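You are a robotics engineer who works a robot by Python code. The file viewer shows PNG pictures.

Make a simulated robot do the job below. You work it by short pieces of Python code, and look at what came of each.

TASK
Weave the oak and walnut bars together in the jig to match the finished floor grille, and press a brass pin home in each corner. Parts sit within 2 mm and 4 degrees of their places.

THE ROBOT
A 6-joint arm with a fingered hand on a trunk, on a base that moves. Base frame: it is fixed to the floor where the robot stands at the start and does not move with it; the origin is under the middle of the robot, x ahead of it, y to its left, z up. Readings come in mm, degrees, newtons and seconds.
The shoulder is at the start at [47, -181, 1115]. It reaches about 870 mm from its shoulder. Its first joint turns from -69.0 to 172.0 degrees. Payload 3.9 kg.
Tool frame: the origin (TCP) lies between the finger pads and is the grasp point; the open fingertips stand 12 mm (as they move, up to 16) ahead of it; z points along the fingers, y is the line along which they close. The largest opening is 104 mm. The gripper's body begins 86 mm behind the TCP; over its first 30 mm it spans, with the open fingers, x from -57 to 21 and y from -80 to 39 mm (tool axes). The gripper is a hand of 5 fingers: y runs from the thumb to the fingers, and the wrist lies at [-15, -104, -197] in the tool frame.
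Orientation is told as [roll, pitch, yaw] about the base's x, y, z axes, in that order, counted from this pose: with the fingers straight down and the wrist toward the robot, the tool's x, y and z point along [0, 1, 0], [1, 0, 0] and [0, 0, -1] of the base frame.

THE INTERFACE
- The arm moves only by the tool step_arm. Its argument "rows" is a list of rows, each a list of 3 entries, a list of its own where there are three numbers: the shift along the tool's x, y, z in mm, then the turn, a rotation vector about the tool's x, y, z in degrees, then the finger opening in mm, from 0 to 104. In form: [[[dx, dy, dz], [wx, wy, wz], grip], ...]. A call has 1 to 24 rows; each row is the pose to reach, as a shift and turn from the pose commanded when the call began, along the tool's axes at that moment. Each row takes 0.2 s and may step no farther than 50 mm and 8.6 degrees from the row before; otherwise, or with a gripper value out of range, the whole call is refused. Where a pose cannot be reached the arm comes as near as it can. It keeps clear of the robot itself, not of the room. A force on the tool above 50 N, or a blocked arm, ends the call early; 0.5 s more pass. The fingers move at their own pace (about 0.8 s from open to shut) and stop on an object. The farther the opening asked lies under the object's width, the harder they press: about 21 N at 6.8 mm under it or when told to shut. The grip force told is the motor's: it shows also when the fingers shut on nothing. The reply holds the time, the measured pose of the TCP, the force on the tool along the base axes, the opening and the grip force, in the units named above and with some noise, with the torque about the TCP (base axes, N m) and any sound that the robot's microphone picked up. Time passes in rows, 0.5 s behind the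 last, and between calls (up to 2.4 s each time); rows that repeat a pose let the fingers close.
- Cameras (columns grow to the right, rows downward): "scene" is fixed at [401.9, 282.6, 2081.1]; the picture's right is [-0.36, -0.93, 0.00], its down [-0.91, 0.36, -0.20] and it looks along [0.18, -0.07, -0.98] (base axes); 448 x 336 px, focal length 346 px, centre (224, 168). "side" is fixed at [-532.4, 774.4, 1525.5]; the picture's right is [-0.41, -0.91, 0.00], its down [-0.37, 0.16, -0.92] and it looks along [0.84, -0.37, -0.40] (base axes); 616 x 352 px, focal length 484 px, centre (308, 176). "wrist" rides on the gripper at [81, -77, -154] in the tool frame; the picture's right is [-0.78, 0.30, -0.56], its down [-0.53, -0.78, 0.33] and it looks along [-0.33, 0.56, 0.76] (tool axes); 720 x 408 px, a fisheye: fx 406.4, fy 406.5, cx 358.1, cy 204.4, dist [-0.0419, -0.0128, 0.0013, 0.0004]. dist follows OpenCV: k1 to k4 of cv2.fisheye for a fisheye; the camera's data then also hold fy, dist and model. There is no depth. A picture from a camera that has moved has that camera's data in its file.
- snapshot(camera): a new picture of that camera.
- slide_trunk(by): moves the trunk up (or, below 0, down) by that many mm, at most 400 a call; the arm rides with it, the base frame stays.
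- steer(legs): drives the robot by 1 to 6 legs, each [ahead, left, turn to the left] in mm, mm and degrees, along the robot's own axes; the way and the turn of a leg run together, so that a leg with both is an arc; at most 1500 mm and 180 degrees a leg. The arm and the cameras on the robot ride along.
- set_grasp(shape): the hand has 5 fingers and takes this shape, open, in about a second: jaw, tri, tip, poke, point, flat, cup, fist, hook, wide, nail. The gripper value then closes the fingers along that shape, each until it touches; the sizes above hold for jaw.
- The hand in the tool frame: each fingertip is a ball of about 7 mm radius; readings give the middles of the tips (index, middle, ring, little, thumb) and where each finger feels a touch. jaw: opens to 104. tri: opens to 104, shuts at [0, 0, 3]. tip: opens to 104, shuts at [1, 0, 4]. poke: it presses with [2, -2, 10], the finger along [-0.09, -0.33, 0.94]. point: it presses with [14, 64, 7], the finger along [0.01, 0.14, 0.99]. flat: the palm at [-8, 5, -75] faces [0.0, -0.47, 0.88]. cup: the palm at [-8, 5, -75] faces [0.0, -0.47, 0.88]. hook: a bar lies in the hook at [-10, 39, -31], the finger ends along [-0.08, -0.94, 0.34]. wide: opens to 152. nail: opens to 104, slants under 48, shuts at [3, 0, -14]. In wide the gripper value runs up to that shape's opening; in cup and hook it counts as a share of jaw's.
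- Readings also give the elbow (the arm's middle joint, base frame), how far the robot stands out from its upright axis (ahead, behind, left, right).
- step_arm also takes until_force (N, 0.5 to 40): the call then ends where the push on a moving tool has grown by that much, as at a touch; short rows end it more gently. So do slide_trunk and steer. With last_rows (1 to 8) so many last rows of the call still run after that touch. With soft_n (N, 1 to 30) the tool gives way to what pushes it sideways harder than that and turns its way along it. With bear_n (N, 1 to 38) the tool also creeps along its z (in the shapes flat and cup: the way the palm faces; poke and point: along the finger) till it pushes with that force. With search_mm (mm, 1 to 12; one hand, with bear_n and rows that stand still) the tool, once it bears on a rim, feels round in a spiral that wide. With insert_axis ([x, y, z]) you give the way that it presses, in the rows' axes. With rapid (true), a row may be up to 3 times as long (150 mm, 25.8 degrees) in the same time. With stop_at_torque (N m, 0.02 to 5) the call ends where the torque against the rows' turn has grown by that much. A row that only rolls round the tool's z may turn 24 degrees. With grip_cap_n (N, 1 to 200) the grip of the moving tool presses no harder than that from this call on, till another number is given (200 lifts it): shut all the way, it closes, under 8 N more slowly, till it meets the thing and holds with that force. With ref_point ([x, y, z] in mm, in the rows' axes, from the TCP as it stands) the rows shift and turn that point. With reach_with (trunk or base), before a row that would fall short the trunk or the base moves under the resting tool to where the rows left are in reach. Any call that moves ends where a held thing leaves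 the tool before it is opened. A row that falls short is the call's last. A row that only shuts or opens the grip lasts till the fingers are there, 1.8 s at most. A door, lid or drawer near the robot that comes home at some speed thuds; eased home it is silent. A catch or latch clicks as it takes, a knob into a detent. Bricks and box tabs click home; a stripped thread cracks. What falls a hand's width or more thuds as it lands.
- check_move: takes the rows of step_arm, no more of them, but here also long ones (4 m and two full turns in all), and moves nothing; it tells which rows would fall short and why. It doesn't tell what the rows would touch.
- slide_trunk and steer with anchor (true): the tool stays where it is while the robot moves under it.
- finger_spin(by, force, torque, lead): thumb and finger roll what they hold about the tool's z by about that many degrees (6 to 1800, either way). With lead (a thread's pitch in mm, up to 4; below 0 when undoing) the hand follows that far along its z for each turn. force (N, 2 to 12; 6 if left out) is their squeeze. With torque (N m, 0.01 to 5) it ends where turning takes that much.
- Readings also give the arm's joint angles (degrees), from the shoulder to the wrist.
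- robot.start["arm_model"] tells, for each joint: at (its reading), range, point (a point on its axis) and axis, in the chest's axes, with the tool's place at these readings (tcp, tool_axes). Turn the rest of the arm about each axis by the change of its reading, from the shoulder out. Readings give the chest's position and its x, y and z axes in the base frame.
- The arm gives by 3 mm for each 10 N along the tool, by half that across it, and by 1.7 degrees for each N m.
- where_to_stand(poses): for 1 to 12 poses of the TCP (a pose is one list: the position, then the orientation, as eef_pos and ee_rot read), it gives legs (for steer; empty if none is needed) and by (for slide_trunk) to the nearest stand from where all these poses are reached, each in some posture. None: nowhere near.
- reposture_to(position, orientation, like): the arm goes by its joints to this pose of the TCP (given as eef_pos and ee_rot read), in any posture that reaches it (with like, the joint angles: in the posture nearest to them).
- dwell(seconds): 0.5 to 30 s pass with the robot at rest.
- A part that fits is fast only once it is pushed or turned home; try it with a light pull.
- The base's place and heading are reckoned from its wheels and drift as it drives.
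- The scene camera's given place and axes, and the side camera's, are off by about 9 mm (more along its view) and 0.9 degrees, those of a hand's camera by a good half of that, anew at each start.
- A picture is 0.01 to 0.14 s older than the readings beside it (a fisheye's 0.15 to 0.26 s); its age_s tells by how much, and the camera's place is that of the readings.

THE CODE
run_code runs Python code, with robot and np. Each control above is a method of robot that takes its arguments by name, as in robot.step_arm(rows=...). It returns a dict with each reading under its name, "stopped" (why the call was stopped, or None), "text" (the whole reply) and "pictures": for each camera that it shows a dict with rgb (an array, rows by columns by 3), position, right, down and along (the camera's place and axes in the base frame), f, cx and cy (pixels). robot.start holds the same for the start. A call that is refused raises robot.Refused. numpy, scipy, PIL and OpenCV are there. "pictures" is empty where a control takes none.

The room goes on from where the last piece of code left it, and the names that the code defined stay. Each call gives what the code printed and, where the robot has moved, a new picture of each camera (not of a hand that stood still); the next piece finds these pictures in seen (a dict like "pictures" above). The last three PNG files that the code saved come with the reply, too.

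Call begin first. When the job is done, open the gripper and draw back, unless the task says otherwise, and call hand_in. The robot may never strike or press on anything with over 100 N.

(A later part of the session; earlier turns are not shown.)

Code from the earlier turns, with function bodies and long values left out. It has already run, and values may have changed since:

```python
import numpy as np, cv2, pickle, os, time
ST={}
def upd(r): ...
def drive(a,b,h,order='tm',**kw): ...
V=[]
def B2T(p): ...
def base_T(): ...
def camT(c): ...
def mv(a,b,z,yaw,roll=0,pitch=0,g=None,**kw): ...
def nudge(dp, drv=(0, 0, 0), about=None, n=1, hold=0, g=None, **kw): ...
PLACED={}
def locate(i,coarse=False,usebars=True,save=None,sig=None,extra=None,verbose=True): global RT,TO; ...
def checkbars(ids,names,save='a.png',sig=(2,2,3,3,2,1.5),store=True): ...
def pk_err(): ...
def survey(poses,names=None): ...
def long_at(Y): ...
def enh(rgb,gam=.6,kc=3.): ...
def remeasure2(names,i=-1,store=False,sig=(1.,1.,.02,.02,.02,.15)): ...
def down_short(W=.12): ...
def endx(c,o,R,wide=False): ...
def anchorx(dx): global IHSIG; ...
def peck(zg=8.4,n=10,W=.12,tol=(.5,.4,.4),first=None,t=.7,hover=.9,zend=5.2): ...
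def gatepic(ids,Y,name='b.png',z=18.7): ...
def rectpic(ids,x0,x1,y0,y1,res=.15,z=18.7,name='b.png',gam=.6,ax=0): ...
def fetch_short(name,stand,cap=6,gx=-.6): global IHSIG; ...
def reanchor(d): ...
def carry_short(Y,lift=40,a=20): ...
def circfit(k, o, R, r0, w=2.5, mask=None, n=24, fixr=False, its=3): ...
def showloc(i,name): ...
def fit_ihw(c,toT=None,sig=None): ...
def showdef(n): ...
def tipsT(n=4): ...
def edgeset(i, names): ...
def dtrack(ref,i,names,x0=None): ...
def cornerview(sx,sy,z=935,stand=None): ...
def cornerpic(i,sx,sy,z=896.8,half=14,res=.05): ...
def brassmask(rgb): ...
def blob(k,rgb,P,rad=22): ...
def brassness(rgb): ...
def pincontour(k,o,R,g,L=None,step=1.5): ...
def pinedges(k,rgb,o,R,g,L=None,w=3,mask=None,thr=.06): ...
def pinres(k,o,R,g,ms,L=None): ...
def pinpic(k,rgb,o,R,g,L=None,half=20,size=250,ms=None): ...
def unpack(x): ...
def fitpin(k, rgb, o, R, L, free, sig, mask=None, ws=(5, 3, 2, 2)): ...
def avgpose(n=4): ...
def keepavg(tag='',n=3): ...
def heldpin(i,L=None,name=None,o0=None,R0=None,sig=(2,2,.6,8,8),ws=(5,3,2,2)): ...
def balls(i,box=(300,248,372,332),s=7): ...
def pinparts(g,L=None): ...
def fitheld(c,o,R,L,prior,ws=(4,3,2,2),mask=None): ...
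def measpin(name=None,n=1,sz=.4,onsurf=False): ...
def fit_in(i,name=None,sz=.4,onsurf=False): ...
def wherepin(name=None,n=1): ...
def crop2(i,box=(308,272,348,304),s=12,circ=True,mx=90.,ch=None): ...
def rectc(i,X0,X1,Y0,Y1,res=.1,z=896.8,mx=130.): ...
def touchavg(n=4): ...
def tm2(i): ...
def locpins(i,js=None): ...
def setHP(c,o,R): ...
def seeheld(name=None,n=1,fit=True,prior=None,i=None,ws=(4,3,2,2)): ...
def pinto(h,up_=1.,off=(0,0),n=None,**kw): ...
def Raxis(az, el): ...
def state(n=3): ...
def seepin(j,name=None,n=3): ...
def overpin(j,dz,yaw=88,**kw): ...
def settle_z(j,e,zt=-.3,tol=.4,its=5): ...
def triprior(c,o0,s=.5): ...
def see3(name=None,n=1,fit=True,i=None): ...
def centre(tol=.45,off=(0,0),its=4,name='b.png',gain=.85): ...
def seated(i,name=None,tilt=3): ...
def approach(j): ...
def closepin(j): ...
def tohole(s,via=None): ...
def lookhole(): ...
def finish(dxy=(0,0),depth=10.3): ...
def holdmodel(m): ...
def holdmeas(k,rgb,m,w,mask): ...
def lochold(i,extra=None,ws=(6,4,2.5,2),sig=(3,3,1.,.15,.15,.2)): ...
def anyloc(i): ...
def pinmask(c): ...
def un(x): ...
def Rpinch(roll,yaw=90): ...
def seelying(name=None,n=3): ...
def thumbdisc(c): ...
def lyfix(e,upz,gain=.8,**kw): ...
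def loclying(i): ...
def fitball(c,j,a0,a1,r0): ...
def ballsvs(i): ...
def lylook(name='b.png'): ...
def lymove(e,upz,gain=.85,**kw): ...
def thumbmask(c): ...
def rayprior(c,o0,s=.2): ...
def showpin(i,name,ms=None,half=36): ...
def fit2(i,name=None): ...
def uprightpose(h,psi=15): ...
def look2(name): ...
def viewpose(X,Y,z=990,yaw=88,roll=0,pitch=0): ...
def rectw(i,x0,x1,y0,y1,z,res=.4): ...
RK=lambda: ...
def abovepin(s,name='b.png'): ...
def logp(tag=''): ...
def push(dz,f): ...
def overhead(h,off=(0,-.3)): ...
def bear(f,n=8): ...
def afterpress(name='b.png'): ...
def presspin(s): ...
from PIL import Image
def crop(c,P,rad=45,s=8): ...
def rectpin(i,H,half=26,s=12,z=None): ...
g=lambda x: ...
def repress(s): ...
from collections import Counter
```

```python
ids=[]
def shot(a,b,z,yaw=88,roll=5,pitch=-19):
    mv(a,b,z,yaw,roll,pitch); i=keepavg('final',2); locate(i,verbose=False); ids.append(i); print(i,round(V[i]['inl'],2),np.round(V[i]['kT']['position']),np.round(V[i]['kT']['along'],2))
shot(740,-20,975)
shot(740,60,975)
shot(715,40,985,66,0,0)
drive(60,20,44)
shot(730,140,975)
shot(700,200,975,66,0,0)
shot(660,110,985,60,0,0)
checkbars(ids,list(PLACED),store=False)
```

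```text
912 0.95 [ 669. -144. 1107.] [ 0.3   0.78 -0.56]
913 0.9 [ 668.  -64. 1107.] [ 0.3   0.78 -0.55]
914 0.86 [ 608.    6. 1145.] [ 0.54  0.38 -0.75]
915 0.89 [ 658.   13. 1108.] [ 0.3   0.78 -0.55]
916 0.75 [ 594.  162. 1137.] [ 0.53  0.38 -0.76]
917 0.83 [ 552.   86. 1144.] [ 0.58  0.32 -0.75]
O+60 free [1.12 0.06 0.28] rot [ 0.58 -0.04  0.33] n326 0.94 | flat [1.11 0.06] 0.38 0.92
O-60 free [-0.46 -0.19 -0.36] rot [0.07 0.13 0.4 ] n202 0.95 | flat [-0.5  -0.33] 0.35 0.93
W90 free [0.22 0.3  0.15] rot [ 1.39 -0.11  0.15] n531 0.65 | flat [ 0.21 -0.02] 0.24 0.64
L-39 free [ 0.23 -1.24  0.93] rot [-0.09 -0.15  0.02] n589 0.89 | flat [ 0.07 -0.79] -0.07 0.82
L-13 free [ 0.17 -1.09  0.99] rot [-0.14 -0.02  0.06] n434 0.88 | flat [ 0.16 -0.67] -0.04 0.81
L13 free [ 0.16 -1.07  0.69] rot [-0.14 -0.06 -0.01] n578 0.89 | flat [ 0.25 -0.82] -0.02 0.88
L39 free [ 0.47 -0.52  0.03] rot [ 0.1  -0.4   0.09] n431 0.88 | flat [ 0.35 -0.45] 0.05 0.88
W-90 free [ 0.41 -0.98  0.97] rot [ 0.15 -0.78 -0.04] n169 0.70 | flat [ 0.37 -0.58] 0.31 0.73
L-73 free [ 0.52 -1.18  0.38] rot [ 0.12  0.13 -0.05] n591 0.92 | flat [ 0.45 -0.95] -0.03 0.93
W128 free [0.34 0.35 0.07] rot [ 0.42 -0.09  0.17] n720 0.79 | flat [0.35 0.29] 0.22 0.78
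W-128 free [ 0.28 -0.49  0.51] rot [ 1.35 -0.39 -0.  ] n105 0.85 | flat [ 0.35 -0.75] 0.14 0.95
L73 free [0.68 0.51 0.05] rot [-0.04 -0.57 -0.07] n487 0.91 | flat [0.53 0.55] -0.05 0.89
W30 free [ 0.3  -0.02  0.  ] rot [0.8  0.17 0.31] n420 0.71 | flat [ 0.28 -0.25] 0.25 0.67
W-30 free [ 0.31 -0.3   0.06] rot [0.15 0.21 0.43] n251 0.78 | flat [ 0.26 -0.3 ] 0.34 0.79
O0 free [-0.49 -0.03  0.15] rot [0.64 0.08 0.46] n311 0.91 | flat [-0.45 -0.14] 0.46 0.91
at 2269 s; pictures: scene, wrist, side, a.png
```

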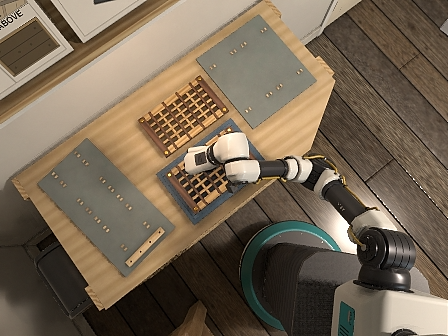

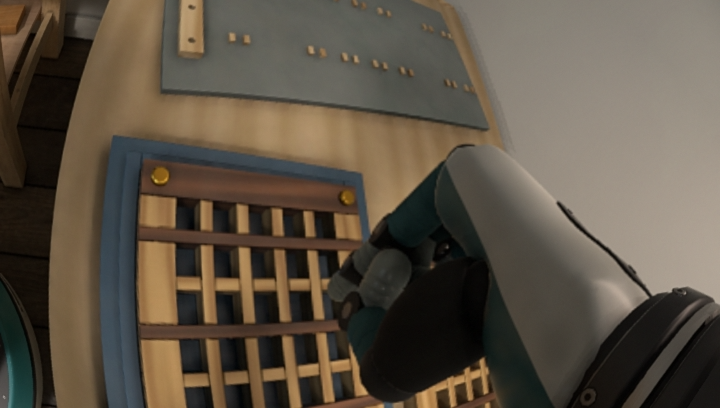

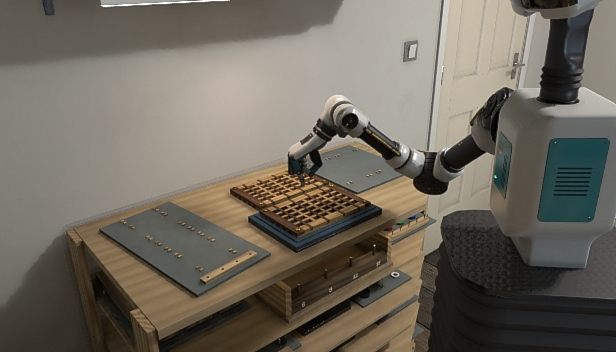

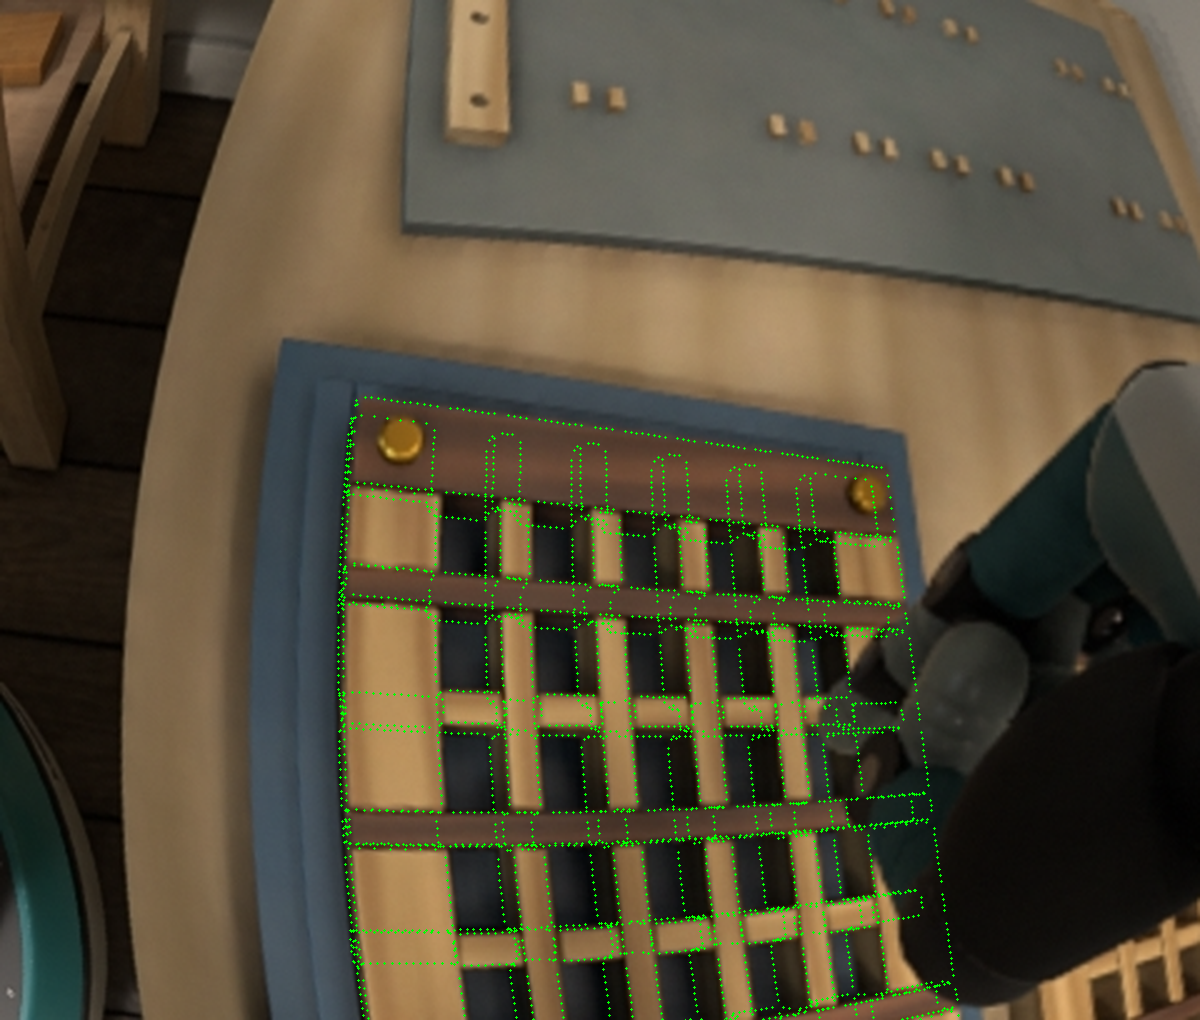

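```python
mv(640,90,1060,60,0,0)
r=upd(robot.set_grasp(shape='jaw')); print(r['stopped'])
r=upd(robot.step_arm(rows=[[[0,0,0],[0,0,0],100.]]*3)); print(r['stopped'],r.get('opening'),np.round(B2T(ST['p'])))
a,b,h=base_T(); print(a,b,h)
drive(a-200,b-60,44); print(base_T(),np.round(B2T(ST['p'])))
print(ST['r']['text'][:900])
```

```text
None
None None [ 639.   91. 1060.]
63.610419056897086 22.97392605754305 43.273791605487304
(np.float64(-143.65091010655922), np.float64(-39.665849112850196), np.float64(43.5737916054873)) [ 435.   34. 1062.]
time_s: 2275.1
eef_pos: [383.0, 187.1, 1062.4]
ee_rot: [0.0, 0.0, 84.1]
force: [-0.2, -0.4, -0.9]
moment: [-0.01, 0.01, -0.05]
grip_width: 96.2
finger_force: 0.0
shape: jaw
fingertips: [[6.1, 57.0, 3.1], [-11.1, 56.6, 3.8], [-27.4, 57.5, 0.5], [-43.0, 56.2, -19.3], [-0.3, -57.1, 2.5]]
joint angles: [26.2, 51.2, 0.0, 122.8, 59.4, -95.2, 13.2]
elbow: [341.2, -159.8, 1062.3]
trunk travel left (down, up): [-343.0, 114.0]
robot x, y, heading: [-115.1, -115.9, 67.6]
stands out: [545.0, 318.0, 284.0, 522.0]
chest position: [-119.1, -134.4, 1239.0]
chest axes: [[0.3798, 0.9244, -0.0355], [-0.9249, 0.3801, 0.003], [0.0163, 0.0317, 0.9994]]
at 2275 s; pictures: scene, wrist, side
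```

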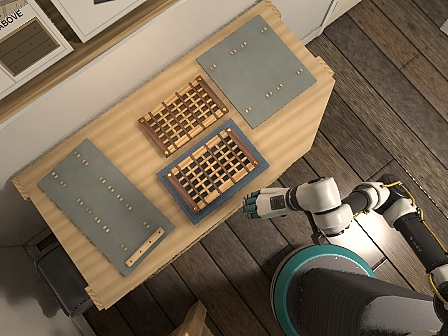

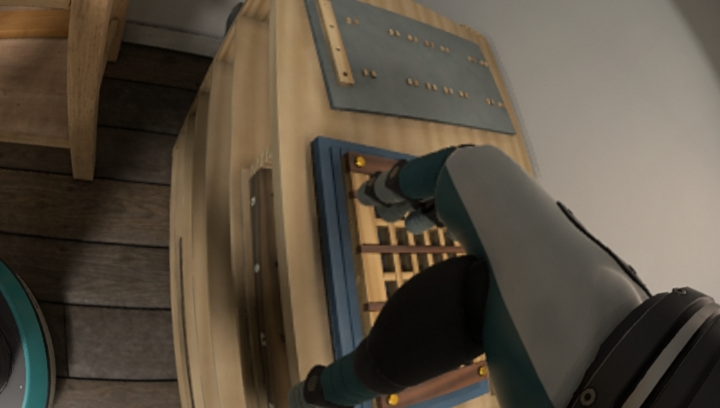

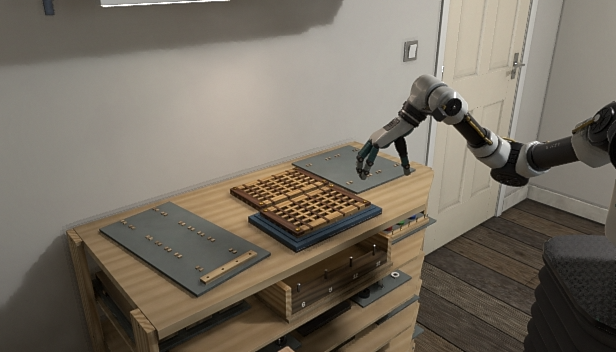

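```python
s0=robot.start['pictures']; 
A=[np.asarray(s0['scene']['rgb']),np.asarray(seen['scene']['rgb'])]
Image.fromarray(np.hstack([x[0:320,0:350] for x in A])).resize((1575,720),Image.BICUBIC).save('a.png')
A=[np.asarray(s0['side']['rgb']),np.asarray(seen['side']['rgb'])]
Image.fromarray(np.hstack([x[120:352,60:450] for x in A])).resize((1716,510),Image.BICUBIC).save('b.png')
Image.fromarray(np.asarray(seen['scene']['rgb'])[65:235,125:285]).resize((960,1020),Image.BICUBIC).save('c.png')
```

```text
at 2275 s; pictures: a.png, b.png, c.png
```

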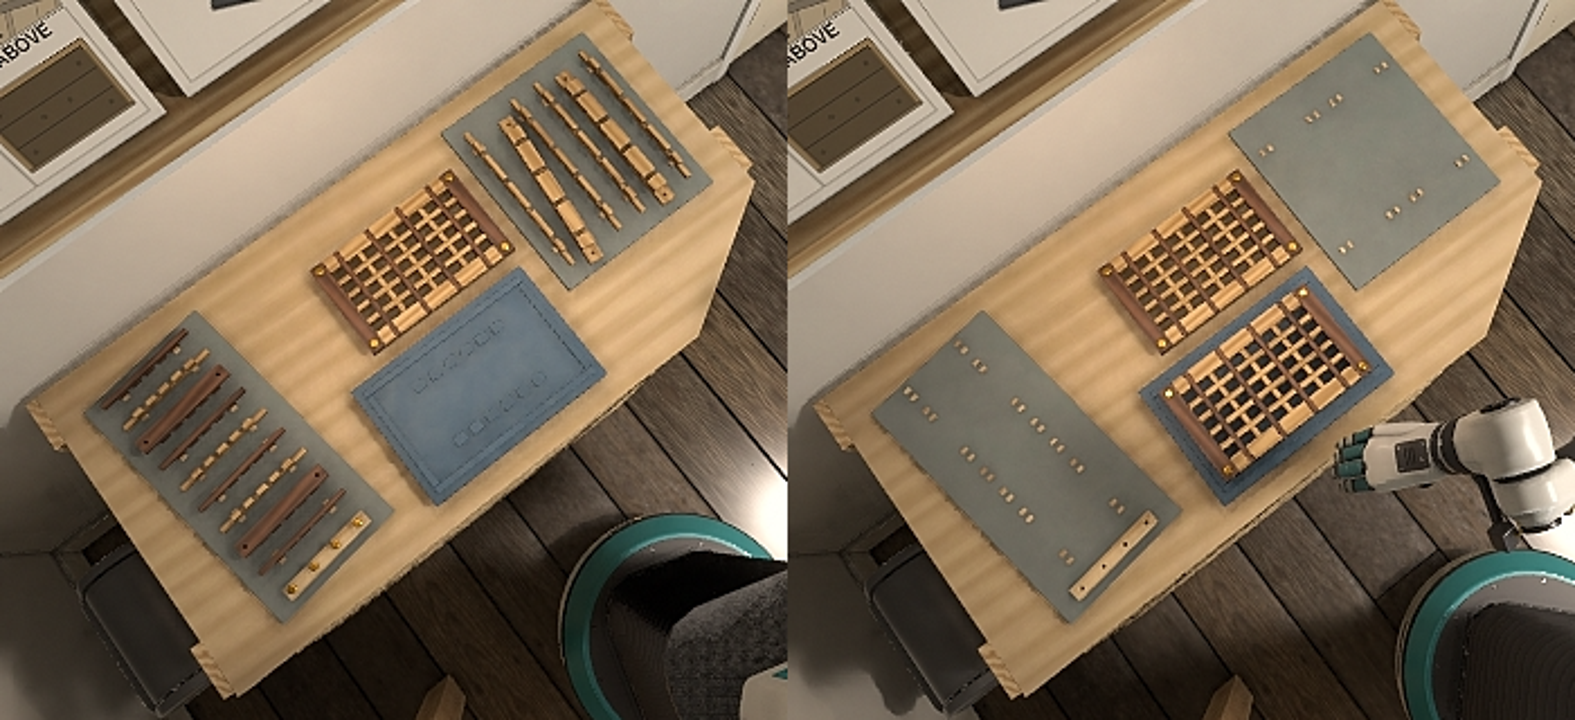

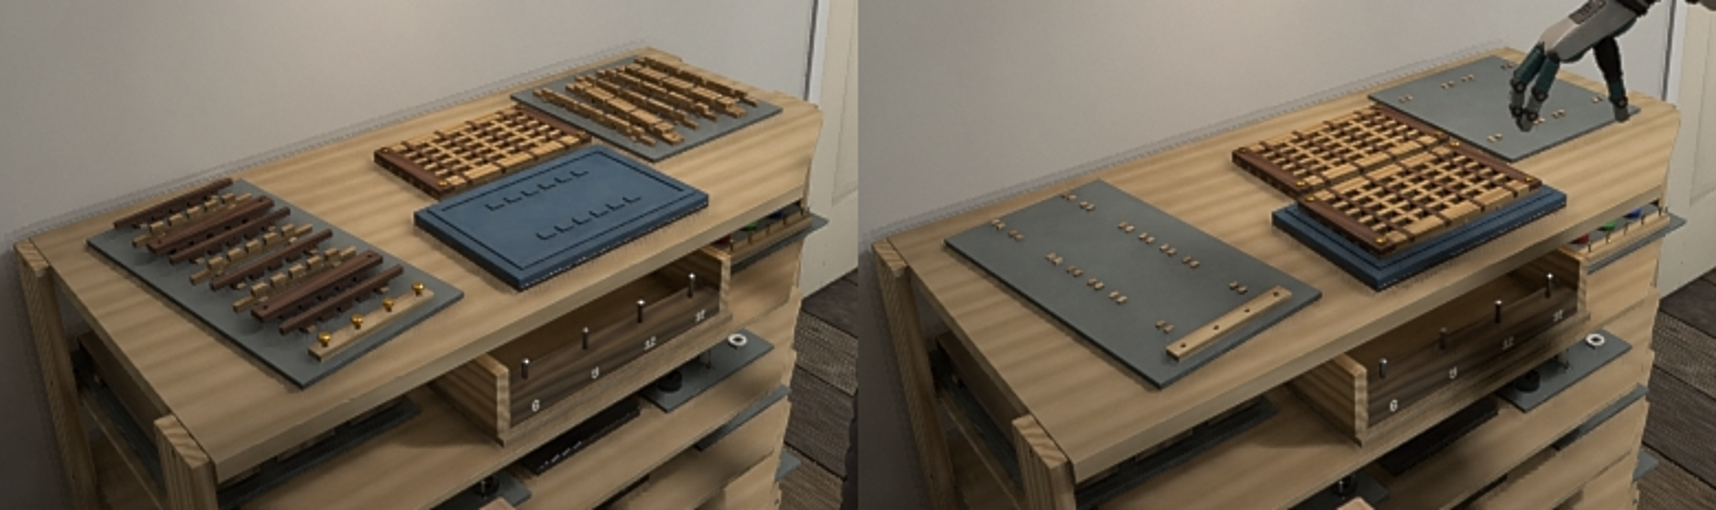

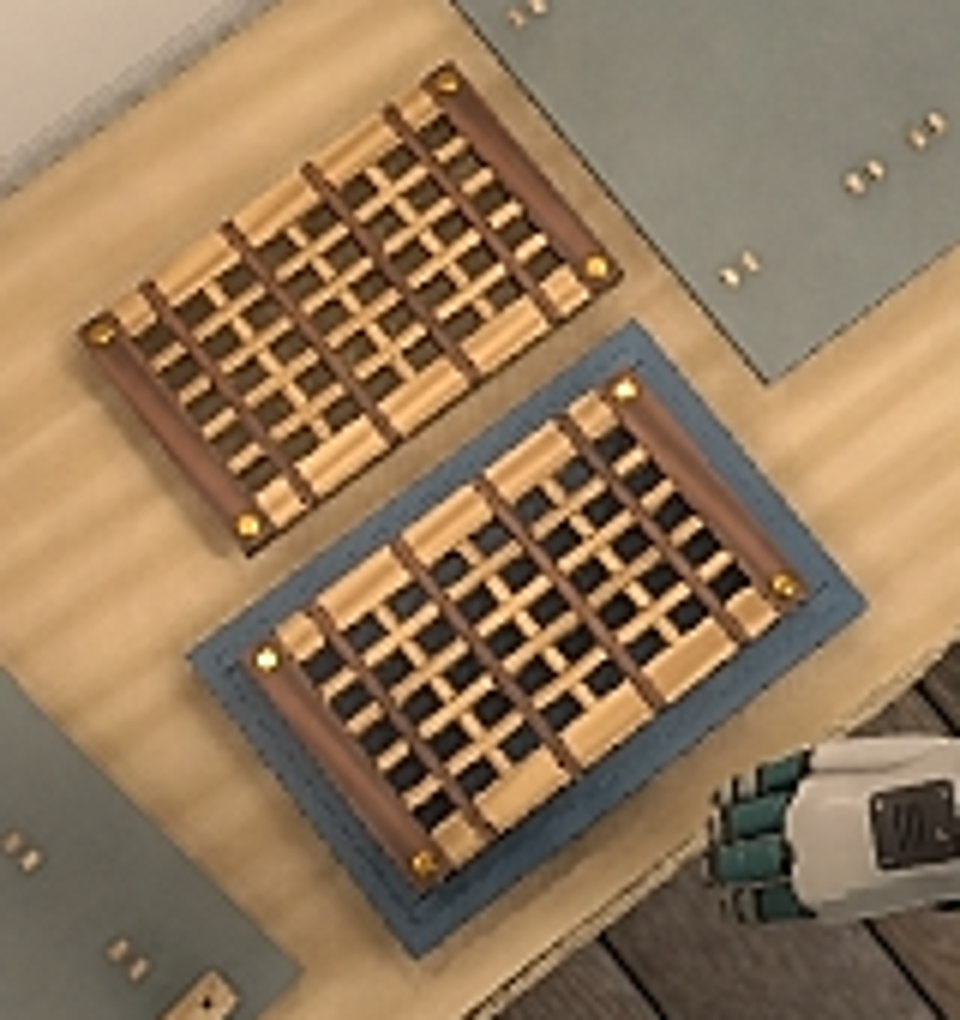

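Request:
hand_in()

```text
Handed in.
```

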